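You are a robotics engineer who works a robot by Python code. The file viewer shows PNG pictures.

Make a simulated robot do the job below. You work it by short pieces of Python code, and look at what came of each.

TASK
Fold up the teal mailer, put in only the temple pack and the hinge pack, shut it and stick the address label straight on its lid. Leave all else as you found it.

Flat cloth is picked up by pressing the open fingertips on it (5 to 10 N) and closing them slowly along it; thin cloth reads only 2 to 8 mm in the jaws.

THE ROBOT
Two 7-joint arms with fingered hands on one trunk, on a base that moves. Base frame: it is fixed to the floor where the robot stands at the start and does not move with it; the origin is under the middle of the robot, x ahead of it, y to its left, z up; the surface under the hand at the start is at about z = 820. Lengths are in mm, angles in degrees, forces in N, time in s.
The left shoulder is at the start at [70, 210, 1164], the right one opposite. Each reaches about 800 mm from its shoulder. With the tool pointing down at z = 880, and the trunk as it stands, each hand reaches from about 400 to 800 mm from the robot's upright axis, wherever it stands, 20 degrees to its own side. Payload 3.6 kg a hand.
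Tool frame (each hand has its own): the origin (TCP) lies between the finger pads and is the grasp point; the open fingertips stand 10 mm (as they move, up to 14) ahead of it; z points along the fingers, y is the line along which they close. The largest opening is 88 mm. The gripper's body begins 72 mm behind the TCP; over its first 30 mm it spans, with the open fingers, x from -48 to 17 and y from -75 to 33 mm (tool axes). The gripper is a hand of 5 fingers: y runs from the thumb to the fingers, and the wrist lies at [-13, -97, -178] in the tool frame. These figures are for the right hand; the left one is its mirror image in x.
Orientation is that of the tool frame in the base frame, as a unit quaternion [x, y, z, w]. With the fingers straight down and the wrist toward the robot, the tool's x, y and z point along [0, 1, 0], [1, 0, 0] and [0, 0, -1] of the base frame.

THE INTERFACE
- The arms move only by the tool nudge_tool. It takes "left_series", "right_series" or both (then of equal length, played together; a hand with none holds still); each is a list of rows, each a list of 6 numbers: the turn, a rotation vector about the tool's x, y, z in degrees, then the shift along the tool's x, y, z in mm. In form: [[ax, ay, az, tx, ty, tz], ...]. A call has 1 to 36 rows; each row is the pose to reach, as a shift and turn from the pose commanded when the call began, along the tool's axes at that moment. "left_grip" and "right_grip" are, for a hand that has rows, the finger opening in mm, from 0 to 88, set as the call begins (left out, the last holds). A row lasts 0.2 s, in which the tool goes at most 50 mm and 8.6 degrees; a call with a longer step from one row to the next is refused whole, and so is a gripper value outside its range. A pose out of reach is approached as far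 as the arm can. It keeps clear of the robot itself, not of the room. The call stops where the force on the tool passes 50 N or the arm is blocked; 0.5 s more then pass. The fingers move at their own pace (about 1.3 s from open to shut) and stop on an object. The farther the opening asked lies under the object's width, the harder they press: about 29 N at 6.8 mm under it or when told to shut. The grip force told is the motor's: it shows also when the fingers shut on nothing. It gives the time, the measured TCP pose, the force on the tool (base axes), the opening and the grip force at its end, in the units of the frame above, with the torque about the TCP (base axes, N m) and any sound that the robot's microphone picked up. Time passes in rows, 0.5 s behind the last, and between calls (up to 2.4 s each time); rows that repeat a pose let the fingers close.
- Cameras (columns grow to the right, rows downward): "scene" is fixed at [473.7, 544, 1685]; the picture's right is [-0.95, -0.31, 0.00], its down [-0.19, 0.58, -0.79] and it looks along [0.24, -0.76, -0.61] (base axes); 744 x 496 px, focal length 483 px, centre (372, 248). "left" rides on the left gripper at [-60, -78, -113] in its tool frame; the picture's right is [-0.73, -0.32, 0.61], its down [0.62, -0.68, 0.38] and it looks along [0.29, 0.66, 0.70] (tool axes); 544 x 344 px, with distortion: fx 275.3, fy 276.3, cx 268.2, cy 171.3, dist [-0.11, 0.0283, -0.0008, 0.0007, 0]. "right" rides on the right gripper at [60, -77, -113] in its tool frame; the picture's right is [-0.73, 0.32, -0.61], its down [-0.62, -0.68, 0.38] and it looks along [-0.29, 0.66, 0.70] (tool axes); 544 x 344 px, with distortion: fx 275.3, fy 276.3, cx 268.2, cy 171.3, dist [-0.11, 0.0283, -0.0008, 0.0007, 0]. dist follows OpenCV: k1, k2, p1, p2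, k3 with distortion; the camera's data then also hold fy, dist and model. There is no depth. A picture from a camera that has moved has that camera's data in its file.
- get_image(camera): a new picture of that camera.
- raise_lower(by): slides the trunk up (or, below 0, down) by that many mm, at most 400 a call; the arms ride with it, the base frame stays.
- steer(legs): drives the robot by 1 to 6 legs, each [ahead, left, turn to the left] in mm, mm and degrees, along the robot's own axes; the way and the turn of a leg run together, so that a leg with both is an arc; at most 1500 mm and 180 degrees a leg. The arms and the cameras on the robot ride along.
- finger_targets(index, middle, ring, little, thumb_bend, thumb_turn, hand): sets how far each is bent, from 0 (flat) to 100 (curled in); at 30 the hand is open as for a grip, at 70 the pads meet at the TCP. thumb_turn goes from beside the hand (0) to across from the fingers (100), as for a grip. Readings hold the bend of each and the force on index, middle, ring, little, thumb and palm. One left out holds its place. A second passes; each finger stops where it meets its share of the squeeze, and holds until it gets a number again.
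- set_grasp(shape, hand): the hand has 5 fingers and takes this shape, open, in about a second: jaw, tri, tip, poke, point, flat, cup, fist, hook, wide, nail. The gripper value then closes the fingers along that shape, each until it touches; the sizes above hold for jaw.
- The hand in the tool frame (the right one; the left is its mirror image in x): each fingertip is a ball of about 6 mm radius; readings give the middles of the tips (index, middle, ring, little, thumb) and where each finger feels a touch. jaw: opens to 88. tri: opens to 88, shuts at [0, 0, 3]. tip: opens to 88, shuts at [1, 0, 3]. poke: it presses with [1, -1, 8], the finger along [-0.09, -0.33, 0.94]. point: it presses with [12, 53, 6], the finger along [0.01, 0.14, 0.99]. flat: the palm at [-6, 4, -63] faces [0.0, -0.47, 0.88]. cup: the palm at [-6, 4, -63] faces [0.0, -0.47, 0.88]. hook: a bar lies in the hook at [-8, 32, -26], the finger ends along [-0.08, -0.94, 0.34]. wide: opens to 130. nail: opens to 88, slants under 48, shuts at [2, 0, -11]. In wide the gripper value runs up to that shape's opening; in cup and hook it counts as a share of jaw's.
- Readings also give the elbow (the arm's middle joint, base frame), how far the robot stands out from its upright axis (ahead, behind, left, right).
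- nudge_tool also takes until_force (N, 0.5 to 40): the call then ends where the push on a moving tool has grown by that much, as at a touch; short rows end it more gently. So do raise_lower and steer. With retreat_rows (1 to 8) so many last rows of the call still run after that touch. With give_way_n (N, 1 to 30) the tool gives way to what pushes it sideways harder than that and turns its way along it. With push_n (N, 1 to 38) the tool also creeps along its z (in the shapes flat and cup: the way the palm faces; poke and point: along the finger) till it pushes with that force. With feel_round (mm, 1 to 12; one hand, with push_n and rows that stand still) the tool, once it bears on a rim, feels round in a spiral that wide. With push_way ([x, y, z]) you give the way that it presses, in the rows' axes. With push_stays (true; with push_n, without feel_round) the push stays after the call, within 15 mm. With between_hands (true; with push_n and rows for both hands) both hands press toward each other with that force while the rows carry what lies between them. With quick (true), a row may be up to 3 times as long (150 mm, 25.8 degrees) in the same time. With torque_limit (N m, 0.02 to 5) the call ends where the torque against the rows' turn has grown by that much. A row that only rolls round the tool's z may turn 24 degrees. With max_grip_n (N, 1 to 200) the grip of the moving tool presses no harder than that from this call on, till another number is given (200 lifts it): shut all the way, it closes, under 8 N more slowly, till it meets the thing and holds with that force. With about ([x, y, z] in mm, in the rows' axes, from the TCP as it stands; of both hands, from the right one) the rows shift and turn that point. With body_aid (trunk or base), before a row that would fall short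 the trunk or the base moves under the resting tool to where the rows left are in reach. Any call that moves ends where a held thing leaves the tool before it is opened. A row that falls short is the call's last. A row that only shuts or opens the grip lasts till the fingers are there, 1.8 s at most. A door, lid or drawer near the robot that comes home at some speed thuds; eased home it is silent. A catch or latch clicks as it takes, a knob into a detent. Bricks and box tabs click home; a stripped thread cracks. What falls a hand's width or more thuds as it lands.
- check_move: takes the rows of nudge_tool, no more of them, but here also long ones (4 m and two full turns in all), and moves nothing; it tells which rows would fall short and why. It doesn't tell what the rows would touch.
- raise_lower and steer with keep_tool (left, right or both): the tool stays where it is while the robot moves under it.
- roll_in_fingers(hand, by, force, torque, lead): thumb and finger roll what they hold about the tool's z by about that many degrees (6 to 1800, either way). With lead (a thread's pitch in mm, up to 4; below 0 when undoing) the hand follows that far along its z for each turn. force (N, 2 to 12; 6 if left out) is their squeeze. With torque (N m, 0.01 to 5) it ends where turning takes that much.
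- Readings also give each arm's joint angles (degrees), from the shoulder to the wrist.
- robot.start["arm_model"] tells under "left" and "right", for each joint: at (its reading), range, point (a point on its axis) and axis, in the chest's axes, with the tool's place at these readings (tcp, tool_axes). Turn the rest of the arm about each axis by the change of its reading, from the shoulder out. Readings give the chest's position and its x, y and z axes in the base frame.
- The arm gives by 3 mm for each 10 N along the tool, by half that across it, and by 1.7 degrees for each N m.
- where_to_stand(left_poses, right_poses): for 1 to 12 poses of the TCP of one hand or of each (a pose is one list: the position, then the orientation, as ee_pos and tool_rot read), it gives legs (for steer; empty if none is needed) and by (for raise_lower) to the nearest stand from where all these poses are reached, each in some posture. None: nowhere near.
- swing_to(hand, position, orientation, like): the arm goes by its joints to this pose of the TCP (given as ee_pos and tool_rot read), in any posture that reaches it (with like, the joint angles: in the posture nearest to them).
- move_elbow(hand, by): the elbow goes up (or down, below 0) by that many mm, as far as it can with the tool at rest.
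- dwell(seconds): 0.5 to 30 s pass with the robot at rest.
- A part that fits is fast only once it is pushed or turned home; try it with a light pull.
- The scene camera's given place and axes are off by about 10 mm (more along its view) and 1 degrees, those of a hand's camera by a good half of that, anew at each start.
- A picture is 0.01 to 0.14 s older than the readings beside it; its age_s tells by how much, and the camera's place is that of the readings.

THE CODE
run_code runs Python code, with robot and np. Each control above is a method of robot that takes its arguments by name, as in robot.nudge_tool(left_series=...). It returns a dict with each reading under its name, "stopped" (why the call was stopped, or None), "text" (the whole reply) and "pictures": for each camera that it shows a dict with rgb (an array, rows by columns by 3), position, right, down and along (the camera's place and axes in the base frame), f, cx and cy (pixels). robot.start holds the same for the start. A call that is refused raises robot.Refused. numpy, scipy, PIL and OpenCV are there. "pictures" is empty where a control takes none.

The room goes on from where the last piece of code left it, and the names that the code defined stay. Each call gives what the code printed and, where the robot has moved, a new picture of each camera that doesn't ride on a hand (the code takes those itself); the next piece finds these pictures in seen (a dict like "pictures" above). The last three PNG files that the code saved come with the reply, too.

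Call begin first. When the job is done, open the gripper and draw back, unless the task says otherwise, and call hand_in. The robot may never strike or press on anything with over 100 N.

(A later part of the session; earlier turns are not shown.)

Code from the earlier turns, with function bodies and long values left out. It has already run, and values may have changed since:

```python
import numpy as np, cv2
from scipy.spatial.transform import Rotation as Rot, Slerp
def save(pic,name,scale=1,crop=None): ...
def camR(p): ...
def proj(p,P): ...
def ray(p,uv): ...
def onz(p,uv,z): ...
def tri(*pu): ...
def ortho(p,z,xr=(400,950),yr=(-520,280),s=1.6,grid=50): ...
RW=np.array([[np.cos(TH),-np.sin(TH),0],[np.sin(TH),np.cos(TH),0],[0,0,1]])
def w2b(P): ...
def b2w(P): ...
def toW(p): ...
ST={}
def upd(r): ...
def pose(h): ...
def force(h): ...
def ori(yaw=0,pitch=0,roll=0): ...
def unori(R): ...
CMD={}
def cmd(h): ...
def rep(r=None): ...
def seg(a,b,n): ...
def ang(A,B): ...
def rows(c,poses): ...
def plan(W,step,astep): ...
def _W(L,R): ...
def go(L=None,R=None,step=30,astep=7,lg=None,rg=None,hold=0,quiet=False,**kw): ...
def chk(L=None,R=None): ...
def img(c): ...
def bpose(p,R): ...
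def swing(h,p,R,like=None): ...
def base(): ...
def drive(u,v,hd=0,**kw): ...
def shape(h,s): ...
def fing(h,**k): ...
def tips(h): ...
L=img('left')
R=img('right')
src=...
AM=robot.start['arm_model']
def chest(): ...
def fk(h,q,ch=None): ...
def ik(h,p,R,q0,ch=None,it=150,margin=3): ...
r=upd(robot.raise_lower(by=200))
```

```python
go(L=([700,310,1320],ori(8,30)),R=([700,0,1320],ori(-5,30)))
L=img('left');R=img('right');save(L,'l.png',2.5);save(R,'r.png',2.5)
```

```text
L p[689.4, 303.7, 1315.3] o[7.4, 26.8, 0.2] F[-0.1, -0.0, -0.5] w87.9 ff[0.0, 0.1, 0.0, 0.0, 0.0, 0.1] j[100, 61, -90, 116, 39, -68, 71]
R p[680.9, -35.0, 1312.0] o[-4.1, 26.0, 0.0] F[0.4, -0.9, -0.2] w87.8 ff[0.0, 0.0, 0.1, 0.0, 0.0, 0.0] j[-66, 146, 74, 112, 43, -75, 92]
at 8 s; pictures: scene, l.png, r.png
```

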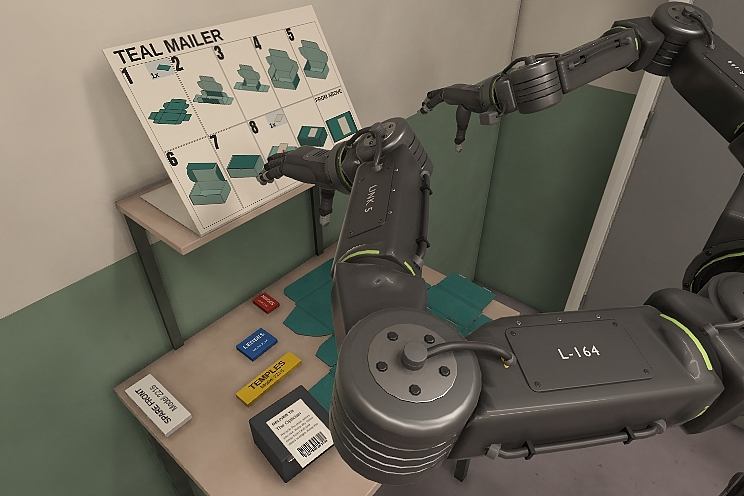

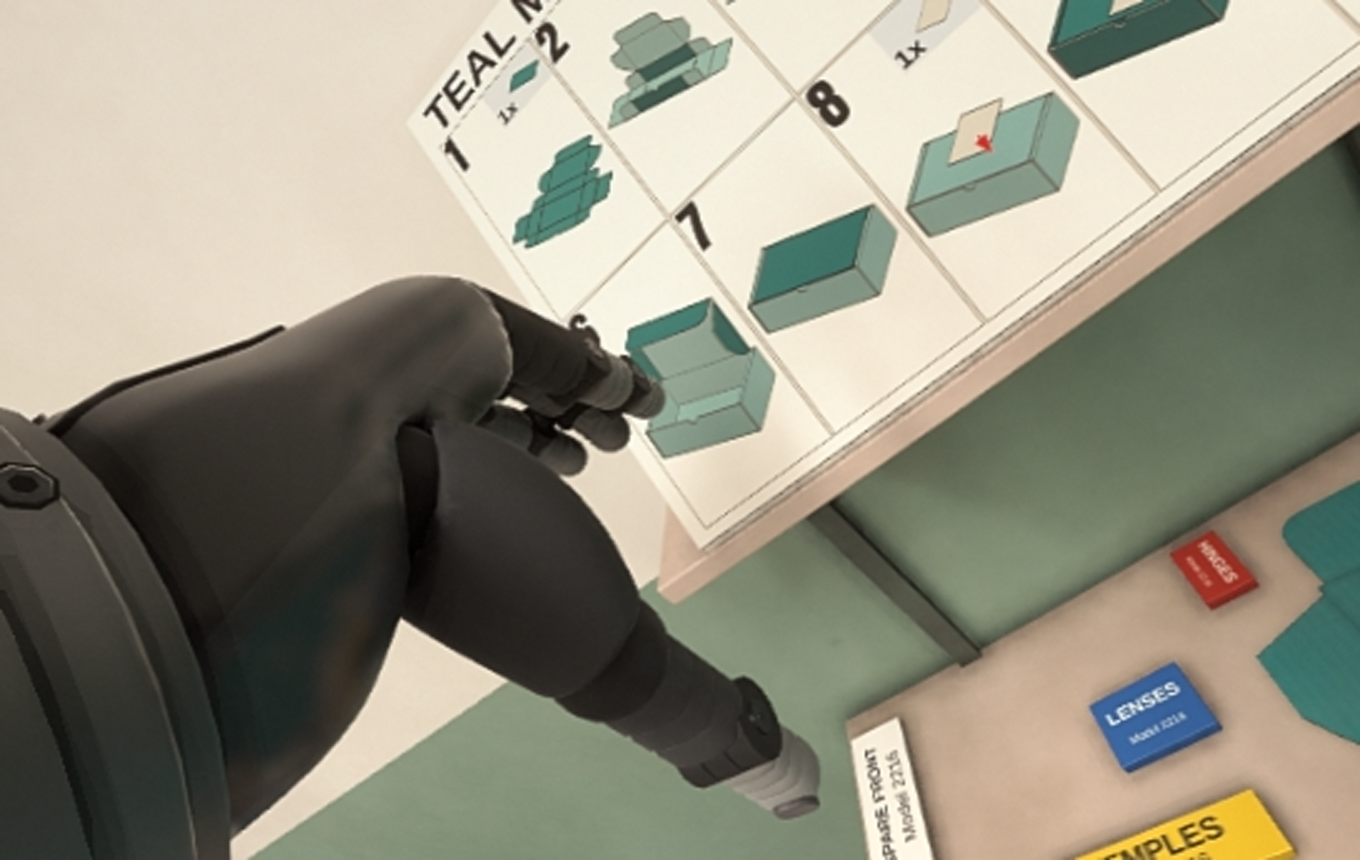

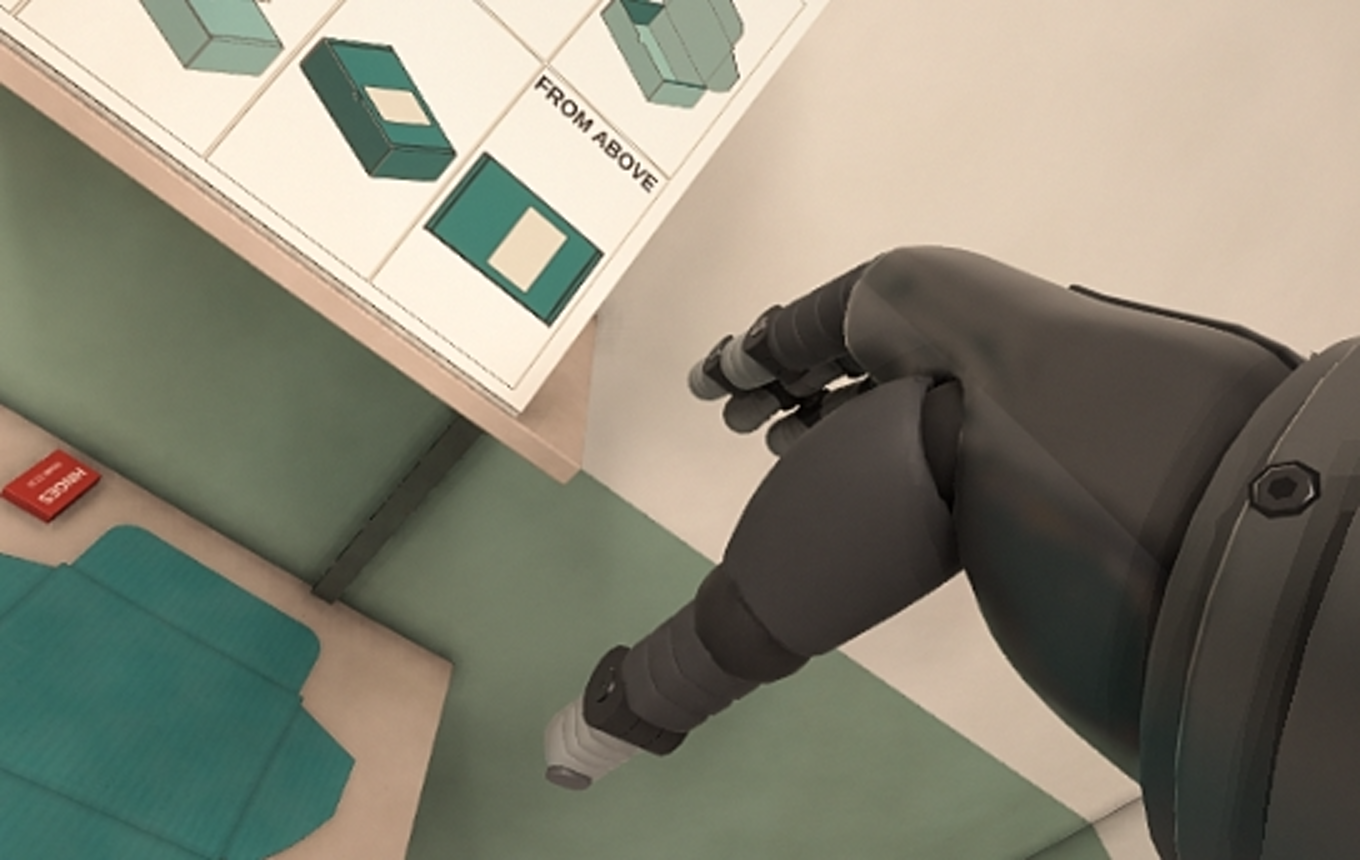

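```python
Rb=R
r=go(L=([720,230,1390],ori(8,45)),R=([600,-230,1260],ori(0,10)))
print(r['text'])
L=img('left');save(L,'l.png',2.5)
# rectify the from-above panel
src_pts=np.float32([[545,62],[667,178],[513,388],[371,279]])/2.5
K=np.array([[Rb['f'],0,Rb['cx']],[0,Rb['fy'],Rb['cy']],[0,0,1]])
und=cv2.undistort(Rb['rgb'],K,Rb['dist']); sp=cv2.undistortPoints(src_pts.reshape(-1,1,2),K,Rb['dist'],P=K).reshape(-1,2)
Hh=cv2.getPerspectiveTransform(sp.astype(np.float32),np.float32([[500,50],[900,50],[900,700],[500,700]]))
save(cv2.warpPerspective(und,Hh,(950,750),flags=cv2.INTER_CUBIC),'r.png')
```

```text
L p[721.7, 230.3, 1389.6] o[7.7, 44.8, 0.2] F[0.2, -1.0, 0.0] w87.9 ff[0.1, 0.0, 0.0, 0.0, 0.0, 0.0] j[101, 48, -88, 113, 21, -75, 81]
R p[601.8, -226.4, 1260.0] o[-0.2, 10.0, 0.2] F[0.6, -0.7, -0.1] w87.8 ff[0.0, 0.0, 0.1, 0.0, 0.1, 0.0] j[-44, 110, 48, 124, 62, -56, 64]
time: 11.0
left_ee_pos: [753.0, -83.2, 1389.6]
left_tool_rot: [0.74, 0.554, 0.23, 0.304]
left_force: [-0.2, -1.0, 0.0]
left_moment: [0.0, -0.01, -0.01]
left_gripper_width: 87.9
left_finger_force: 0.0
left_shape: jaw
left_bend: [30.0, 30.0, 30.0, 30.0, 30.0, 97.0]
left_finger forces: [0.1, 0.0, 0.0, 0.0, 0.0, 0.0]
left_fingertips: [[-4.8, 49.2, 2.2], [9.2, 49.3, 3.7], [22.8, 50.6, 0.9], [36.1, 48.3, -16.4], [0.2, -49.5, 0.6]]
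left_joint angles: [101.8, 48.5, -88.8, 113.8, 21.3, -75.1, 81.3]
left_elbow: [537.2, 276.3, 1414.5]
right_ee_pos: [457.7, -451.6, 1260.0]
right_tool_rot: [0.836, 0.541, 0.049, 0.072]
right_force: [0.3, -0.9, -0.1]
right_moment: [-0.02, 0.0, 0.04]
right_gripper_width: 87.8
right_finger_force: 0.1
right_shape: jaw
right_bend: [30.0, 30.0, 30.0, 30.0, 30.0, 97.0]
right_finger forces: [0.0, 0.0, 0.1, 0.0, 0.1, 0.0]
right_fingertips: [[5.1, 48.2, 1.9], [-9.1, 50.5, 2.8], [-22.9, 49.6, 0.0], [-36.0, 48.5, -16.3], [0.3, -50.2, 1.3]]
right_joint angles: [-44.0, 110.7, 48.7, 124.7, 62.2, -56.5, 64.2]
right_elbow: [55.3, -510.4, 1446.3]
left joints allow a turn about the tool's z of: [180.0, -10.0]
right joints allow a turn about the tool's z of: [70.0, -120.0]
trunk travel left (down, up): [-900.0, 40.0]
robot x, y, heading: [100.6, 12.2, -24.0]
stands out: [677.0, 267.0, 483.0, 564.0]
chest position: [105.1, 8.7, 1366.6]
chest axes: [[0.9117, -0.4109, -0.0027], [0.4109, 0.9117, 0.0003], [0.0023, -0.0014, 1.0]]
at 11 s; pictures: scene, l.png, r.png
```

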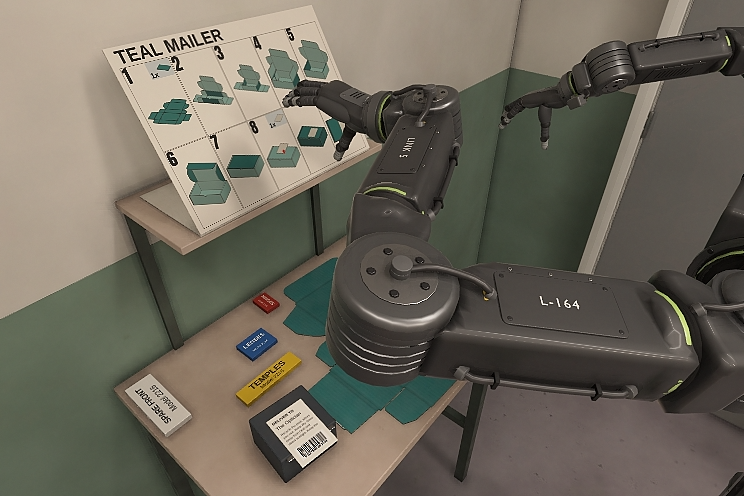

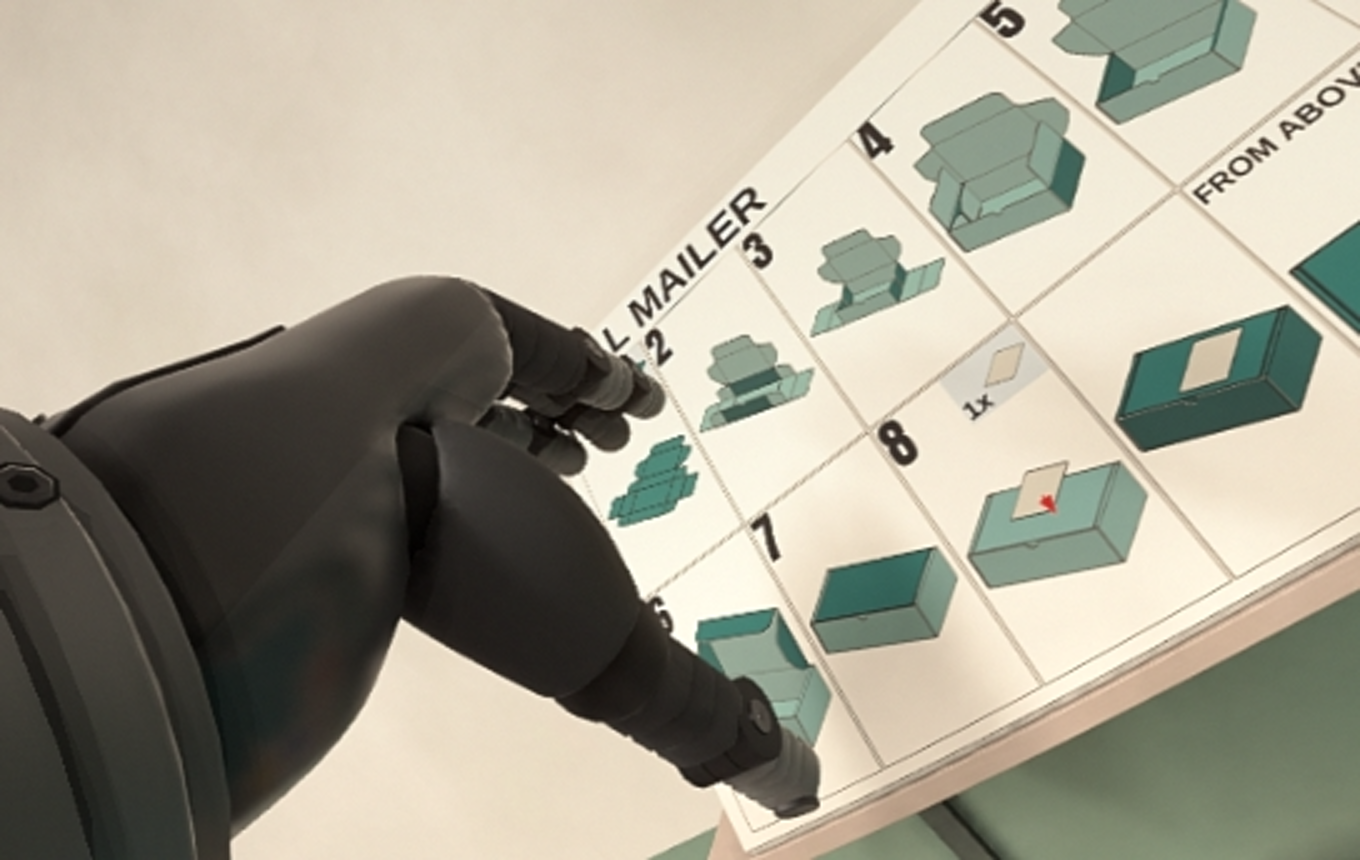

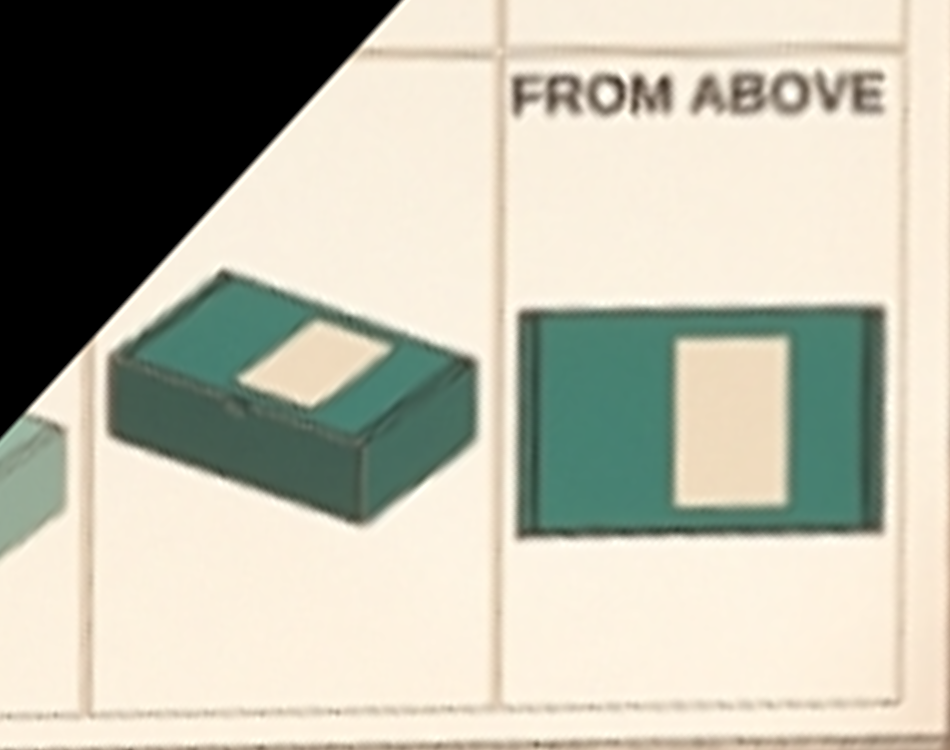

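```python
go(L=([600,260,1200],ori(-10,10)),R=([600,-160,1200],ori(10,10)))
r=upd(robot.raise_lower(by=-100)); CMD.clear(); rep(r)
FT={}
for b in (0,15,30,45,60,70,85,100):
    fing('right',index=b,middle=b,ring=b,little=b,thumb_bend=0,thumb_turn=0); FT[b]=np.array(ST['right_fingertips'])
TT={}
fing('right',index=0,middle=0,ring=0,little=0)
for tt in (0,50,100):
  for b in (0,30,60,100):
    fing('right',thumb_bend=b,thumb_turn=tt); TT[(tt,b)]=np.array(ST['right_fingertips'][4])
```

```text
L p[598.5, 262.7, 1196.8] o[-9.8, 9.9, -0.1] F[-0.2, 0.5, 0.1] w87.9 ff[0.0, 0.0, 0.0, 0.0, 0.1, 0.0] j[93, 67, -95, 127, 49, -60, 62]
R p[598.1, -161.4, 1202.3] o[9.9, 9.7, -0.2] F[1.1, 0.4, 0.7] w87.8 ff[0.0, 0.1, 0.0, 0.0, 0.0, 0.0] j[-50, 121, 42, 127, 49, -46, 76]
L p[596.8, 262.1, 1097.9] o[-9.8, 9.9, -0.1] F[-1.0, 0.8, -0.1] w87.9 ff[0.0, 0.0, 0.0, 0.0, 0.0, 0.0] j[94, 67, -96, 128, 49, -59, 62]
R p[597.4, -160.3, 1103.0] o[9.9, 9.9, -0.2] F[0.1, 0.0, 0.0] w87.8 ff[0.1, 0.1, 0.0, 0.0, 0.0, 0.1] j[-49, 121, 42, 127, 49, -46, 76]
right [[8.1, 69.3, -8.4], [-8.6, 89.9, -17.1], [-27.1, 82.0, -19.9], [-44.1, 61.1, -25.5], [61.2, -59.2, -25.0]] [12.0, 0.0, 0.0, 6.0, 14.0, 49.0] [0.0, 0.0, 0.0, 0.1, 0.0, 0.0]
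right [[7.9, 67.4, -6.5], [-9.4, 72.1, -3.0], [-25.1, 68.1, -7.8], [-40.0, 55.2, -21.7], [88.8, -39.7, -71.1]] [15.0, 15.0, 15.0, 14.0, 2.0, 8.0] [0.1, 0.0, 0.0, 0.0, 0.1, 0.1]
right [[4.4, 46.9, 3.2], [-9.4, 50.5, 3.7], [-22.9, 50.3, 0.3], [-37.1, 48.0, -16.2], [90.3, -39.0, -76.2]] [32.0, 30.0, 30.0, 29.0, 0.0, 2.0] [0.0, 0.0, 0.0, 0.0, 0.0, 0.1]
right [[4.8, 39.5, 4.1], [-9.3, 32.8, 3.5], [-23.1, 33.7, -0.3], [-36.2, 36.7, -11.0], [90.3, -39.0, -76.2]] [39.0, 45.0, 45.0, 44.0, 0.0, 2.0] [0.0, 0.0, 0.1, 0.0, 0.1, 0.1]
right [[4.8, 17.4, 3.4], [-9.8, 17.1, 3.9], [-22.5, 18.4, 1.4], [-38.9, 30.0, -9.1], [90.3, -39.0, -76.2]] [60.0, 60.0, 60.0, 48.0, 0.0, 2.0] [0.0, 0.0, 0.0, 0.0, 0.0, 0.0]
right [[5.0, 5.9, 4.3], [-8.9, 5.7, 2.7], [-23.8, 7.0, 0.3], [-37.7, 18.8, -6.5], [90.3, -39.0, -76.2]] [69.0, 70.0, 70.0, 56.0, 0.0, 2.0] [0.0, 0.0, 0.1, 0.0, 0.0, 0.0]
right [[3.8, -10.7, -11.2], [-8.3, -12.6, -20.9], [-20.7, -12.2, -24.0], [-34.3, 4.7, -9.3], [90.3, -39.0, -76.2]] [79.0, 84.0, 84.0, 71.0, 0.0, 2.0] [0.0, 0.0, 0.1, 0.0, 0.1, 0.0]
right [[3.0, -14.4, -34.8], [-8.1, -6.9, -47.9], [-20.9, -9.9, -50.7], [-27.3, -15.9, -23.6], [90.3, -39.0, -76.2]] [92.0, 99.0, 99.0, 83.0, 0.0, 2.0] [0.0, 0.1, 0.0, 0.0, 0.0, 0.0]
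right [[5.6, 26.0, -2.5], [-7.6, 17.9, -8.6], [-22.9, 13.0, -13.7], [-35.5, 23.6, -7.8], [90.3, -39.0, -76.2]] [56.0, 69.0, 72.0, 53.0, 0.0, 2.0] [0.1, 0.0, 0.0, 0.0, 0.0, 0.0]
right [[9.8, 77.0, -16.0], [-8.1, 69.7, -6.0], [-25.5, 63.5, -9.7], [-38.7, 47.3, -15.9], [90.3, -39.0, -76.2]] [6.0, 16.0, 19.0, 28.0, 0.0, 2.0] [0.0, 0.0, 0.0, 0.0, 0.1, 0.0]
right [[10.3, 80.6, -20.8], [-9.4, 89.4, -17.2], [-28.0, 81.5, -20.0], [-45.0, 64.3, -29.7], [90.7, -23.9, -66.8]] [0.0, 0.0, 0.0, 0.0, 35.0, 3.0] [0.0, 0.0, 0.1, 0.1, 0.1, 0.0]
right [[10.3, 80.6, -20.8], [-9.4, 89.4, -17.2], [-28.0, 81.5, -20.0], [-44.8, 63.9, -31.4], [80.9, 4.1, -55.4]] [0.0, 0.0, 0.0, 0.0, 41.0, 13.0] [0.1, 0.0, 0.0, 0.1, 0.0, 0.0]
right [[10.3, 80.6, -20.8], [-9.4, 89.4, -17.2], [-28.0, 81.5, -20.0], [-44.8, 63.9, -31.4], [33.2, 36.2, -43.5]] [0.0, 0.0, 0.0, 0.0, 98.0, 4.0] [0.0, 0.0, 0.0, 0.0, 0.0, 0.1]
right [[10.3, 80.6, -20.8], [-9.4, 89.4, -17.2], [-28.0, 81.5, -20.0], [-45.3, 63.2, -29.7], [62.2, -59.4, -27.2]] [0.0, 0.0, 0.0, 0.0, 7.0, 44.0] [0.0, 0.1, 0.1, 0.0, 0.0, 0.1]
right [[10.3, 80.6, -20.8], [-9.4, 89.4, -17.2], [-28.0, 81.5, -20.0], [-45.5, 64.2, -30.6], [60.4, -46.5, -18.1]] [0.0, 0.0, 0.0, 0.0, 32.0, 52.0] [0.0, 0.1, 0.1, 0.0, 0.1, 0.1]
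right [[10.3, 80.6, -20.8], [-9.4, 89.4, -17.2], [-28.0, 81.5, -20.0], [-45.5, 64.2, -30.6], [57.7, -31.3, -11.6]] [0.0, 0.0, 0.0, 0.0, 32.0, 45.0] [0.1, 0.1, 0.1, 0.1, 0.0, 0.0]
right [[10.3, 80.6, -20.8], [-9.4, 89.4, -17.2], [-28.0, 81.5, -20.0], [-45.5, 64.2, -30.6], [27.8, 31.8, -34.0]] [0.0, 0.0, 0.0, 0.0, 100.0, 27.0] [0.0, 0.0, 0.1, 0.0, 0.1, 0.0]
right [[10.3, 80.6, -20.8], [-9.4, 89.4, -17.2], [-28.0, 81.5, -20.0], [-45.5, 64.2, -30.6], [52.9, -63.9, -20.6]] [0.0, 0.0, 0.0, 0.0, 8.0, 56.0] [0.0, 0.1, 0.0, 0.1, 0.0, 0.0]
right [[10.3, 80.6, -20.8], [-9.4, 89.4, -17.2], [-28.0, 81.5, -20.0], [-45.5, 64.2, -30.6], [1.0, -50.3, 1.0]] [0.0, 0.0, 0.0, 0.0, 32.0, 100.0] [0.0, 0.0, 0.0, 0.0, 0.1, 0.1]
right [[10.3, 80.6, -20.8], [-9.4, 89.4, -17.2], [-28.0, 81.5, -20.0], [-45.5, 64.2, -30.6], [-0.9, -27.7, 5.7]] [0.0, 0.0, 0.0, 0.0, 32.0, 100.0] [0.0, 0.0, 0.0, 0.1, 0.1, 0.0]
right [[10.3, 80.6, -20.8], [-9.4, 89.4, -17.2], [-28.0, 81.5, -20.0], [-45.5, 64.2, -30.6], [8.5, 22.3, -13.6]] [0.0, 0.0, 0.0, 0.0, 94.0, 76.0] [0.1, 0.0, 0.0, 0.1, 0.0, 0.0]
at 41 s; pictures: scene
```

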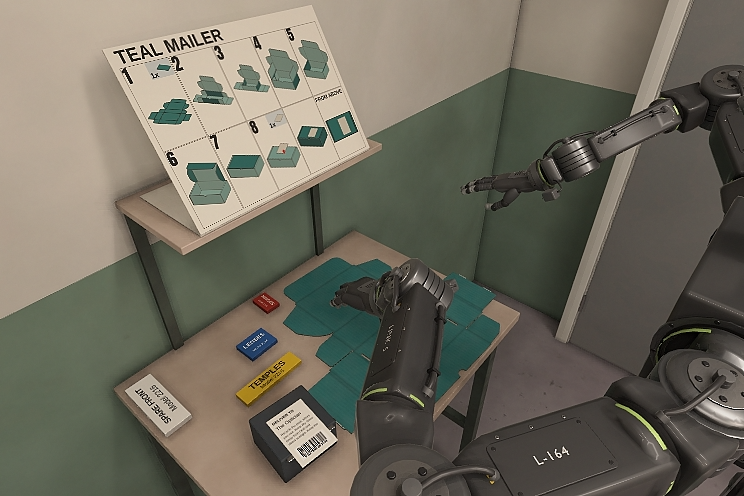

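```python
go(L=([640,200,1120],ori(-40,25)),R=([640,-60,1080],ori(0,10)))
ims=[]
def still(h,g=None,n=3,**kw):
    a={h+'_series':[[0]*6]*n}
    if g is not None: a[h+'_grip']=g
    return upd(robot.nudge_tool(**a,**kw))
shape('right','jaw'); upd(robot.dwell(seconds=1)); L=img('left'); save(L,'l.png',2)
```

```text
L p[641.1, 199.8, 1118.2] o[-40.1, 25.2, -0.0] F[-0.2, -0.6, -0.3] w87.9 ff[0.1, 0.0, 0.1, 0.1, 0.0, 0.0] j[93, 64, -98, 116, 63, -24, 28]
R p[640.1, -61.8, 1080.3] o[0.3, 9.9, 0.1] F[-0.0, 0.5, -0.2] w40.1 ff[0.0, 0.0, 0.0, 0.0, 0.0, 0.1] j[-61, 146, 50, 116, 48, -56, 101]
right jaw [[5.7, 49.4, 3.3], [-9.4, 49.8, 3.7], [-23.0, 49.1, -0.4], [-37.0, 48.0, -16.2], [1.9, -47.4, 2.5]] [31.0, 30.0, 30.0, 32.0, 33.0, 96.0]
at 46 s; pictures: scene, l.png
```

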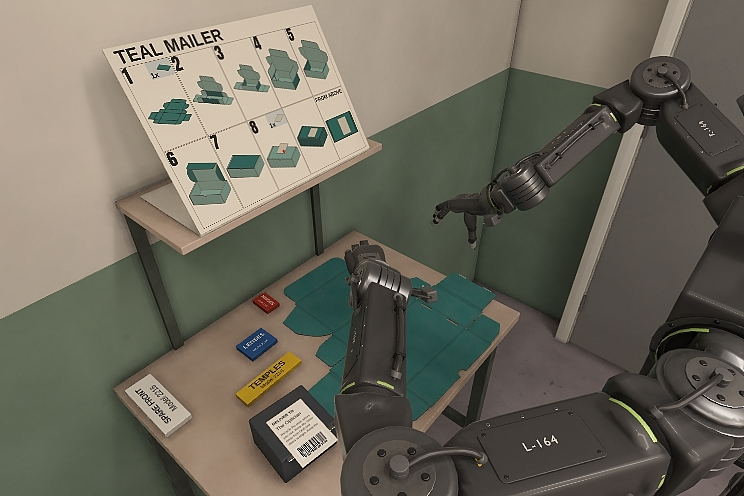

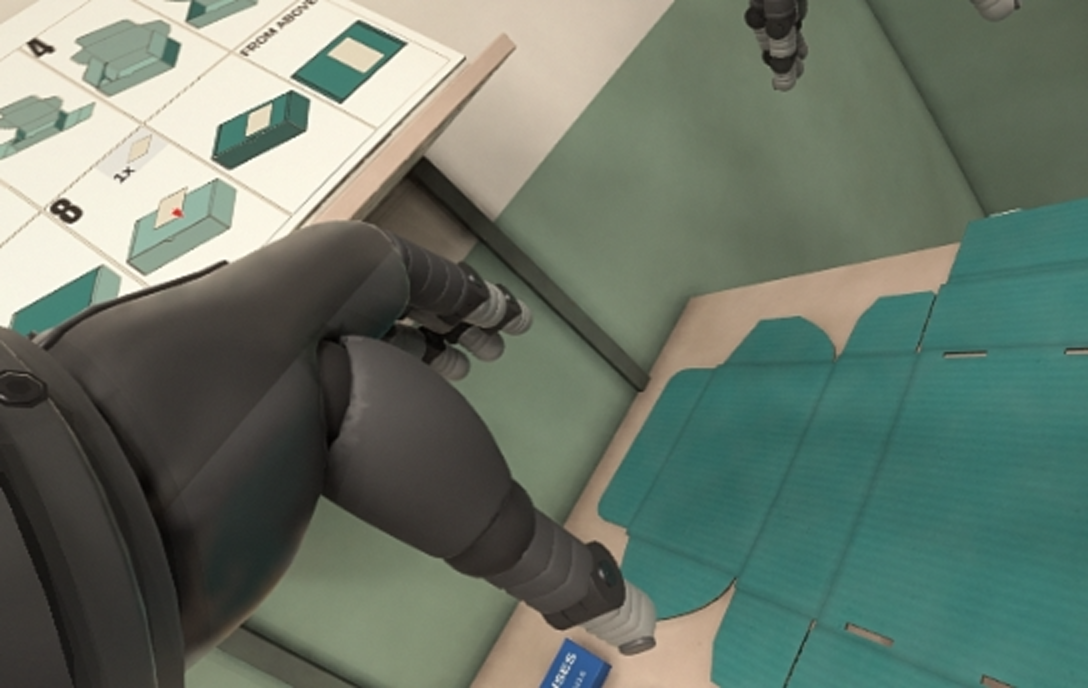

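```python
go(L=([600,270,1120],ori(-40,25)),R=([600,-160,1100],ori(15,10)))
p,Rr=pose('right')
for q0 in ([100,65,100,120,-50,-55,-60],[100,65,100,120,-50,55,-60],[100,65,-100,120,50,-55,60],[100,65,100,120,50,55,60]):
    q,e=ik('right',p,Rr,np.array(q0,float)); print(q.round(),round(e,2),fk('right',q)[2][3].round())
```

```text
L p[598.3, 268.6, 1121.4] o[-40.1, 24.8, 0.1] F[0.2, 0.3, 0.0] w87.9 ff[0.0, 0.0, 0.0, 0.0, 0.0, 0.0] j[95, 79, -100, 121, 82, -23, 6]
R p[600.7, -159.3, 1099.4] o[14.9, 10.3, 0.3] F[-0.8, 0.6, 0.4] w87.7 ff[0.1, 0.0, 0.2, 0.1, 0.0, 0.0] j[-47, 121, 38, 126, 49, -39, 73]
[ 134.  -20.  144.  121.  -60.  -62. -122.] 46.6 [ 386.  -71. 1452.]
[134. -20. 144. 121. 120.  62.  58.] 46.49 [ 386.  -71. 1452.]
[  99.   67. -102.  125.   53.  -53.   57.] 0.0 [ 298. -432. 1282.]
[134. -20. 144. 121. 120.  62.  58.] 46.49 [ 386.  -71. 1452.]
at 48 s; pictures: scene
```

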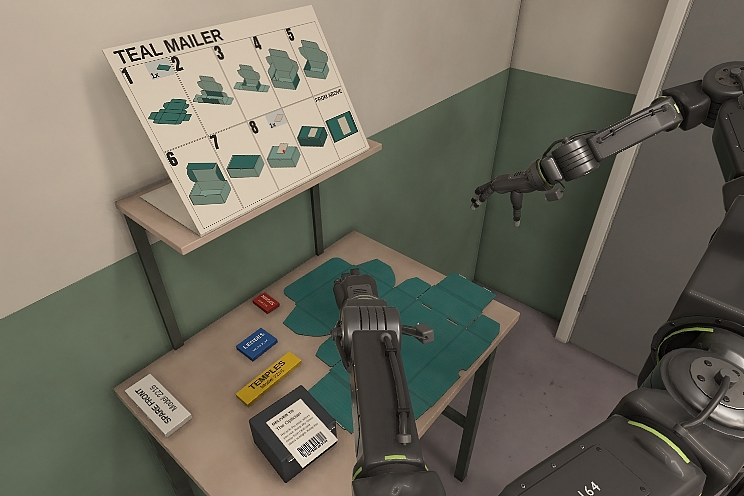

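```python
swing('right',[600,-160,1100],ori(15,10),like=[99,67,-102,125,53,-53,57])
go(L=([620,250,1120],ori(-55,35)),R=([680,-60,1020],ori(0,0)))
L=img('left'); save(L,'l.png',2)
```

```text
L p[598.0, 268.7, 1121.7] o[-40.1, 24.8, 0.1] F[-0.0, -0.4, 0.2] w87.9 ff[0.0, 0.0, 0.0, 0.0, 0.0, 0.0] j[93, 79, -100, 121, 81, -22, 6]
R p[599.5, -159.5, 1099.4] o[14.7, 9.8, -0.3] F[0.1, -1.2, -0.5] w87.7 ff[0.1, 0.0, 0.0, 0.1, 0.0, 0.0] j[91, 68, -94, 125, 51, -55, 55]
L p[622.4, 250.3, 1120.5] o[-54.6, 35.1, -0.2] F[-0.5, 0.3, -0.3] w87.9 ff[0.0, 0.0, 0.0, 0.0, 0.0, 0.0] j[73, 73, -82, 108, 140, -22, -61]
R p[679.9, -61.1, 1023.4] o[0.4, -0.1, 0.3] F[-1.0, -0.4, 0.2] w87.7 ff[0.0, 0.0, 0.0, 0.0, 0.1, 0.0] j[83, 36, -95, 98, 48, -66, 71]
at 56 s; pictures: scene, l.png
```

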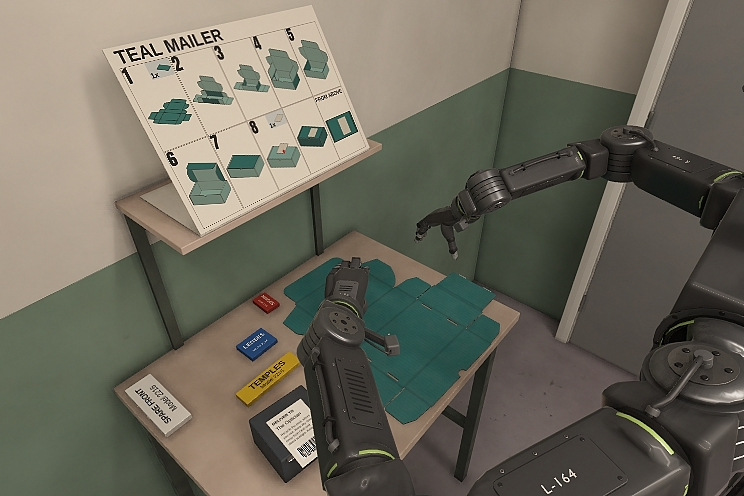

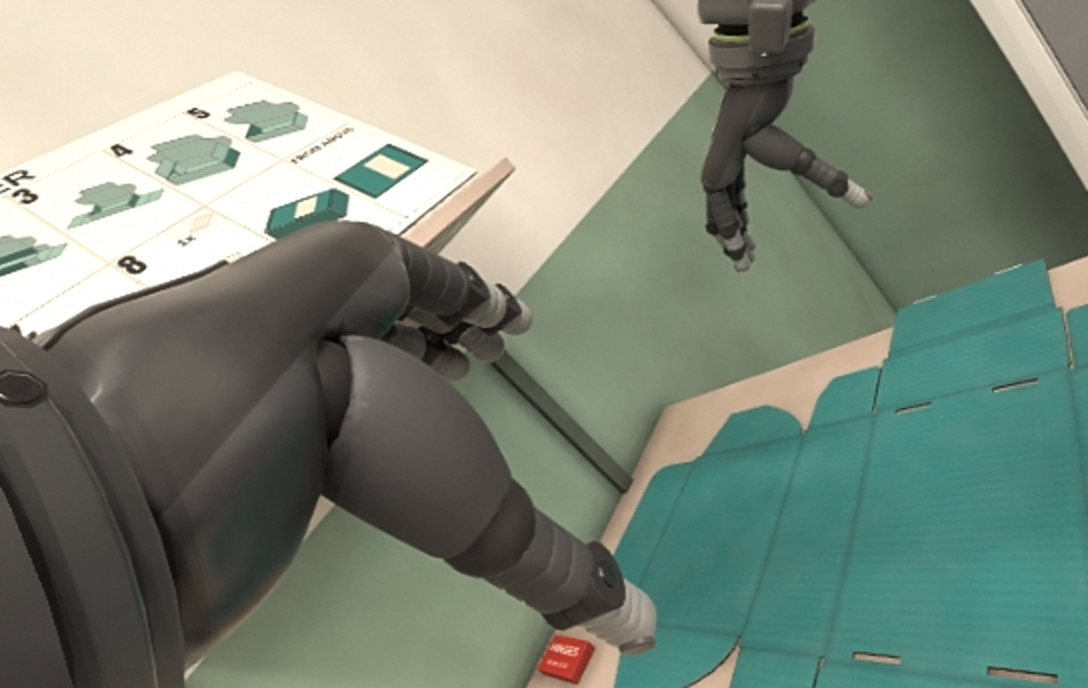

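```python
src=r'''
def plane(p,o,a,b,ar,br,s=2,grid=20):
    """image right = a from ar[0]..ar[1]; image down = b from br[0]..br[1]"""
    A=np.arange(ar[0],ar[1],1/s);B=np.arange(br[0],br[1],1/s)
    P=np.asarray(o,float)+A[None,:,None]*np.asarray(a,float)+B[:,None,None]*np.asarray(b,float)
    uv=proj(p,P).astype(np.float32); im=cv2.remap(p['rgb'],uv[...,0],uv[...,1],cv2.INTER_CUBIC)
    if grid:
        ov=im.copy()
        for x in range(int(np.ceil(ar[0]/grid))*grid,int(ar[1]),grid):
            u=int(round((x-ar[0])*s));cv2.line(ov,(u,0),(u,im.shape[0]),(255,255,0),1)
            for q in(im,ov):cv2.putText(q,str(x),(u+1,10),0,.35,(255,0,0),1)
        for y in range(int(np.ceil(br[0]/grid))*grid,int(br[1]),grid):
            v=int(round((y-br[0])*s));cv2.line(ov,(0,v),(im.shape[1],v),(255,255,0),1)
            for q in(im,ov):cv2.putText(q,str(y),(1,v-1),0,.35,(255,0,0),1)
        im=cv2.addWeighted(im,.75,ov,.25,0)
    return im
def still(h,g=None,n=3,**kw):
    a={h+'_series':[[0]*6]*n}
    if g is not None: a[h+'_grip']=g
    return upd(robot.nudge_tool(**a,**kw))
def wait(s=1): return upd(robot.dwell(seconds=s))
'''
open('lib5.py','w').write(src); exec(src)
go(R=([690,10,1000],ori(0,0)),L=([640,290,1090],ori(-55,35)))
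ims=[]
def snap(name):
    wait(1); L=img('left'); p,T=pose('right'); im=plane(L,p,T[:,1],T[:,2],(-130,110),(-170,30),1.8)
    cv2.putText(im,name,(250,30),0,.7,(255,255,255),2); ims.append(im); print(name,ST['right_fingertips'],ST['right_bend'])
snap('jaw88'); still('right',0); snap('jaw0')
shape('right','nail'); still('right',40); snap('nail40'); still('right',0); snap('nail0')
shape('right','point'); snap('point'); shape('right','poke'); snap('poke')
shape('right','flat'); snap('flat'); shape('right','wide'); snap('wide'); shape('right','hook'); snap('hook')
save(np.vstack([np.hstack(ims[i:i+3]) for i in(0,3,6)]),'a.png')
```

```text
L p[639.4, 291.7, 1090.7] o[-55.4, 35.1, 0.1] F[-0.6, 0.7, 0.7] w87.9 ff[0.0, 0.0, 0.0, 0.0, 0.0, 0.0] j[62, 72, -73, 98, 148, -30, -74]
R p[688.7, 10.5, 1000.0] o[-0.1, 0.2, -0.1] F[0.1, -0.2, 0.0] w87.7 ff[0.0, 0.0, 0.0, 0.0, 0.0, 0.0] j[81, 22, -96, 88, 46, -68, 76]
jaw88 [[5.7, 49.4, 3.3], [-9.4, 49.8, 3.7], [-23.0, 49.1, -0.4], [-36.0, 48.3, -17.1], [-0.3, -50.1, 1.3]] [30.0, 30.0, 30.0, 32.0, 30.0, 97.0]
jaw0 [[5.5, 34.0, 3.6], [-9.7, 1.3, 3.3], [-24.3, 9.4, 1.1], [-36.2, 8.6, -10.0], [0.6, -0.9, 1.8]] [44.0, 71.0, 68.0, 69.0, 72.0, 100.0]
right nail [[-0.3, 46.8, 2.3], [-7.0, -5.0, -36.5], [-21.0, -7.0, -45.2], [-30.5, -7.4, -49.0], [-0.1, -48.1, 2.0]] [32.0, 91.0, 94.0, 94.0, 34.0, 99.0]
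nail40 [[0.9, 26.0, -11.3], [-7.3, -3.2, -39.5], [-20.7, -5.4, -46.0], [-30.3, -7.2, -52.4], [0.5, -26.6, -12.1]] [59.0, 93.0, 95.0, 97.0, 39.0, 100.0]
nail0 [[5.1, 1.5, -11.3], [-7.2, -2.5, -49.5], [-20.5, -4.6, -54.4], [-31.3, -4.7, -59.1], [1.9, -4.6, -12.5]] [77.0, 100.0, 100.0, 100.0, 56.0, 100.0]
right point [[10.7, 52.9, -1.1], [-8.0, -6.2, -46.2], [-20.9, -8.6, -48.2], [-31.4, -8.9, -52.6], [16.5, 27.3, -23.1]] [29.0, 98.0, 97.0, 96.0, 98.0, 57.0]
point [[10.7, 52.9, -1.1], [-7.8, -6.9, -49.0], [-21.8, -7.9, -53.4], [-31.1, -6.9, -56.4], [15.1, 25.8, -22.7]] [29.0, 100.0, 100.0, 100.0, 100.0, 87.0]
right poke [[2.2, 1.6, 2.5], [-7.8, -2.9, -36.2], [-21.2, -6.4, -42.6], [-31.9, -7.1, -47.6], [11.0, -0.2, -30.8]] [70.0, 91.0, 92.0, 92.0, 100.0, 90.0]
poke [[1.4, -0.3, 1.3], [-7.3, -3.6, -39.3], [-21.0, -6.3, -45.9], [-32.0, -7.5, -52.3], [5.4, -3.1, -34.3]] [71.0, 93.0, 95.0, 96.0, 100.0, 100.0]
right flat [[7.7, 79.3, -17.0], [-8.0, 82.4, -11.0], [-26.6, 77.9, -16.6], [-47.4, 55.9, -22.9], [37.2, 44.7, -39.8]] [2.0, 5.0, 5.0, 17.0, 34.0, 22.0]
flat [[8.5, 77.7, -15.9], [-8.4, 88.9, -15.9], [-27.1, 82.2, -19.8], [-45.9, 63.4, -30.7], [33.7, 47.7, -40.4]] [2.0, 0.0, 0.0, 0.0, 70.0, 0.0]
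right wide [[5.8, 71.1, -12.3], [-8.8, 73.3, -11.8], [-22.6, 72.9, -15.1], [-38.7, 65.8, -30.4], [7.4, -63.3, -7.2]] [13.0, 14.0, 11.0, 0.0, 0.0, 79.0]
wide [[4.5, 70.7, -13.6], [-9.3, 71.0, -10.5], [-23.1, 71.1, -14.6], [-38.1, 65.4, -30.8], [0.2, -70.6, -13.2]] [13.0, 15.0, 12.0, 0.0, 0.0, 100.0]
right hook [[7.2, 29.6, -13.0], [-8.7, 33.0, -8.5], [-24.5, 27.7, -12.3], [-40.5, 19.5, -22.3], [41.9, 41.0, -35.8]] [56.0, 50.0, 54.0, 63.0, 75.0, 16.0]
hook [[6.8, 27.9, -14.0], [-9.7, 31.2, -8.0], [-24.4, 26.3, -12.1], [-38.4, 17.7, -25.1], [41.9, 41.4, -34.5]] [59.0, 52.0, 58.0, 67.0, 73.0, 14.0]
at 85 s; pictures: scene, a.png
```

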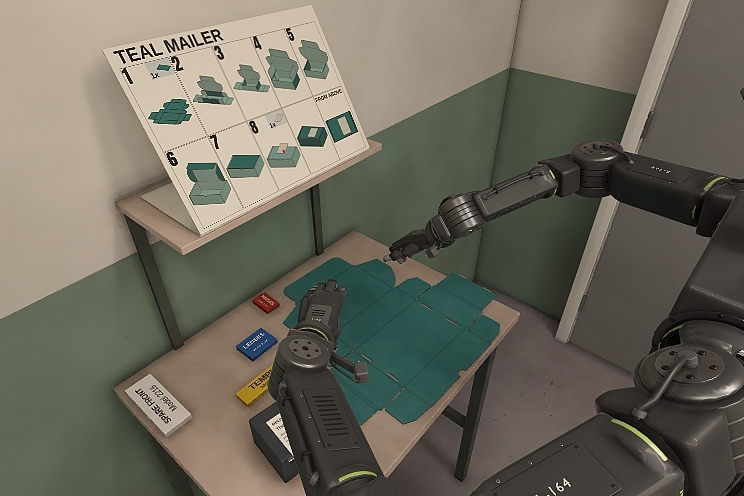

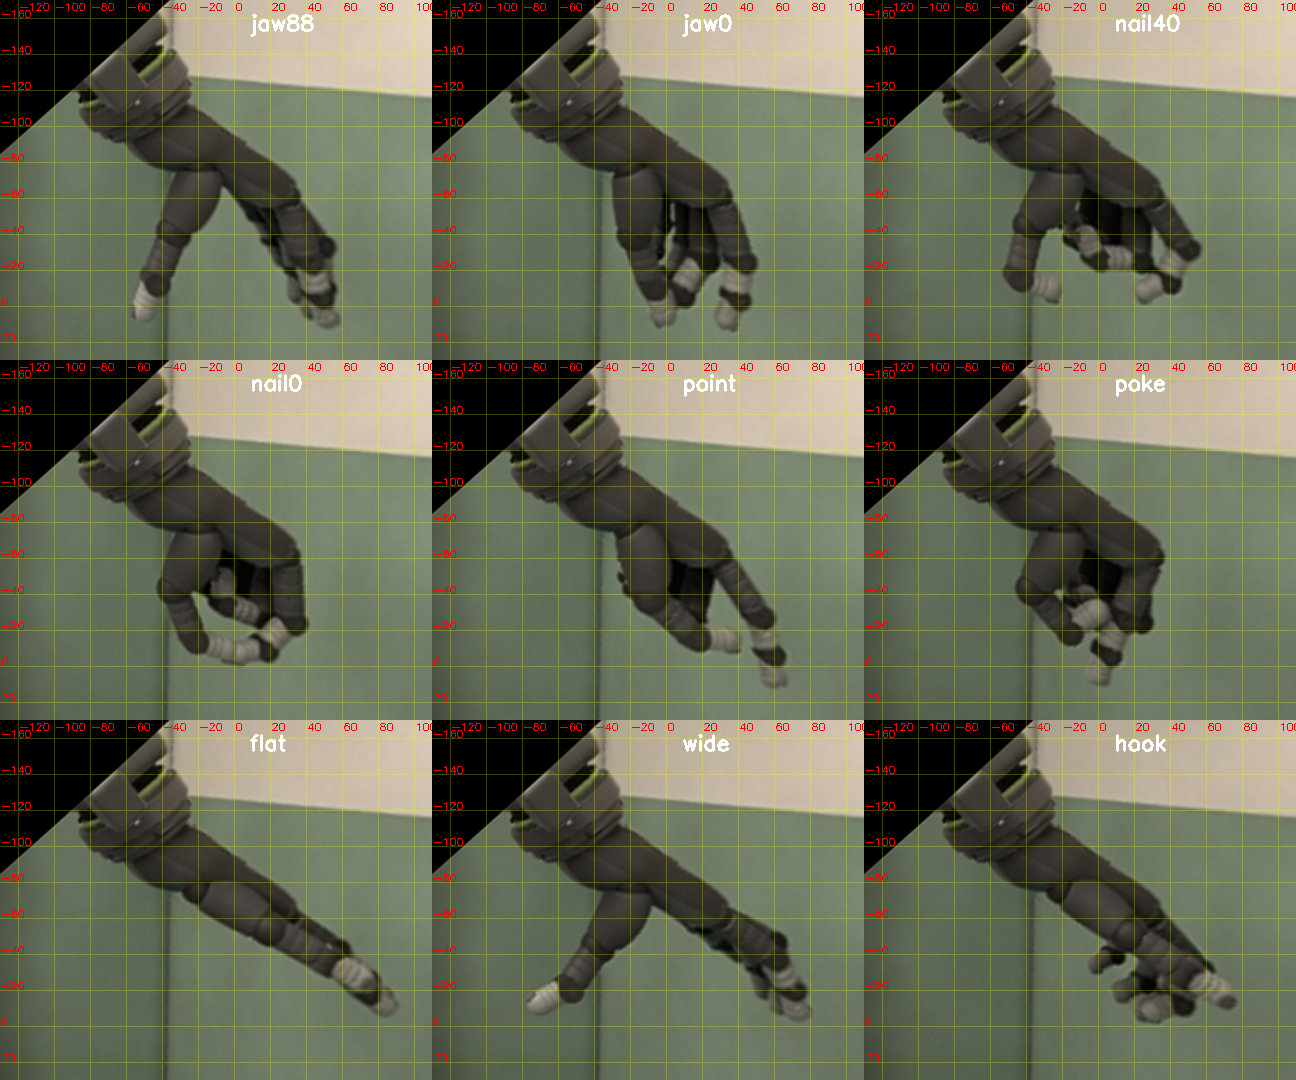

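```python
shape('right','fist'); shape('left','fist')
def shot(c):
    p=img(c)
    if c!='scene': p['tool']=pose(c)
    p['cam']=c; return p
CAL=[]
views=[(([600,270,1050],ori(-20,0)),([600,-170,1050],ori(20,0))),
       (([680,250,1000],ori(0,-10)),([680,-150,1000],ori(0,-10))),
       (([620,220,960],ori(-45,0)),([620,-120,960],ori(45,0))),
       (([720,260,1000],ori(-70,5)),([720,-160,1000],ori(70,5))),
       (([560,200,1000],ori(10,10)),([560,-100,1000],ori(-10,10)))]
for l,r_ in views:
    go(L=l,R=r_,hold=2); wait(.5); CAL+=[shot('left'),shot('right')]
save(np.vstack([np.hstack([CAL[2*i]['rgb'],CAL[2*i+1]['rgb']]) for i in range(5)]),'a.png')
```

```text
right fist [[5.5, -4.0, -47.0], [-7.3, -6.5, -44.3], [-21.1, -9.2, -47.7], [-31.6, -8.9, -50.7], [17.4, 17.3, -15.5]] [99.0, 96.0, 96.0, 95.0, 89.0, 64.0]
left fist [[-4.7, -4.4, -47.2], [8.0, -5.7, -46.2], [21.5, -9.3, -48.2], [31.2, -8.1, -51.6], [-18.7, 18.1, -17.1]] [99.0, 98.0, 96.0, 96.0, 88.0, 64.0]
L p[599.9, 269.3, 1050.6] o[-19.9, 0.2, 0.1] F[-0.6, -0.2, 0.0] w80.9 ff[0.0, 0.1, 0.0, 0.1, 0.0, 0.0] j[90, 65, -100, 117, 61, -52, 43]
R p[603.6, -168.2, 1048.3] o[19.9, 0.2, 0.2] F[0.6, 0.8, -0.3] w0.0 ff[0.1, 0.0, 0.0, 0.1, 0.0, 0.0] j[87, 64, -96, 116, 61, -52, 41]
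L p[679.1, 249.7, 1000.4] o[0.3, -10.3, 0.0] F[-0.2, -0.2, -0.2] w80.9 ff[0.0, 0.1, 0.1, 0.1, 0.0, 0.0] j[87, 44, -101, 91, 65, -60, 56]
R p[679.7, -151.7, 999.7] o[0.2, -10.2, 0.1] F[0.3, 0.0, 0.1] w0.0 ff[0.0, 0.1, 0.1, 0.0, 0.0, 0.1] j[85, 44, -97, 90, 64, -61, 54]
L p[621.1, 219.4, 960.1] o[-45.0, 0.0, 0.1] F[0.4, -0.6, 0.4] w80.9 ff[0.1, 0.0, 0.1, 0.0, 0.0, 0.1] j[83, 53, -105, 101, 75, -33, 9]
R p[618.2, -119.1, 960.4] o[44.8, -0.1, 0.1] F[-0.8, -0.5, 0.6] w0.0 ff[0.0, 0.0, 0.0, 0.1, 0.0, 0.0] j[80, 53, -101, 102, 74, -35, 9]
L p[719.2, 260.5, 998.8] o[-70.3, 5.1, -0.4] F[-0.4, -0.4, 1.1] w80.9 ff[0.0, 0.1, 0.0, 0.1, 0.1, 0.1] j[76, 39, -85, 57, 122, -58, -65]
R p[721.7, -160.4, 1001.7] o[70.1, 5.0, -0.4] F[0.0, 0.7, -0.1] w0.0 ff[0.0, 0.0, 0.0, 0.1, 0.0, 0.0] j[76, 39, -83, 57, 119, -59, -65]
L p[561.2, 200.9, 997.2] o[10.0, 10.3, 0.1] F[0.1, -0.9, 0.0] w80.9 ff[0.1, 0.0, 0.0, 0.1, 0.1, 0.0] j[91, 43, -120, 128, 23, -80, 113]
R p[558.9, -99.3, 997.1] o[-9.9, 9.9, 0.5] F[0.6, -0.4, -0.7] w0.0 ff[0.0, 0.0, 0.1, 0.0, 0.0, 0.0] j[92, 43, -120, 129, 24, -80, 113]
at 104 s; pictures: scene, a.png
```

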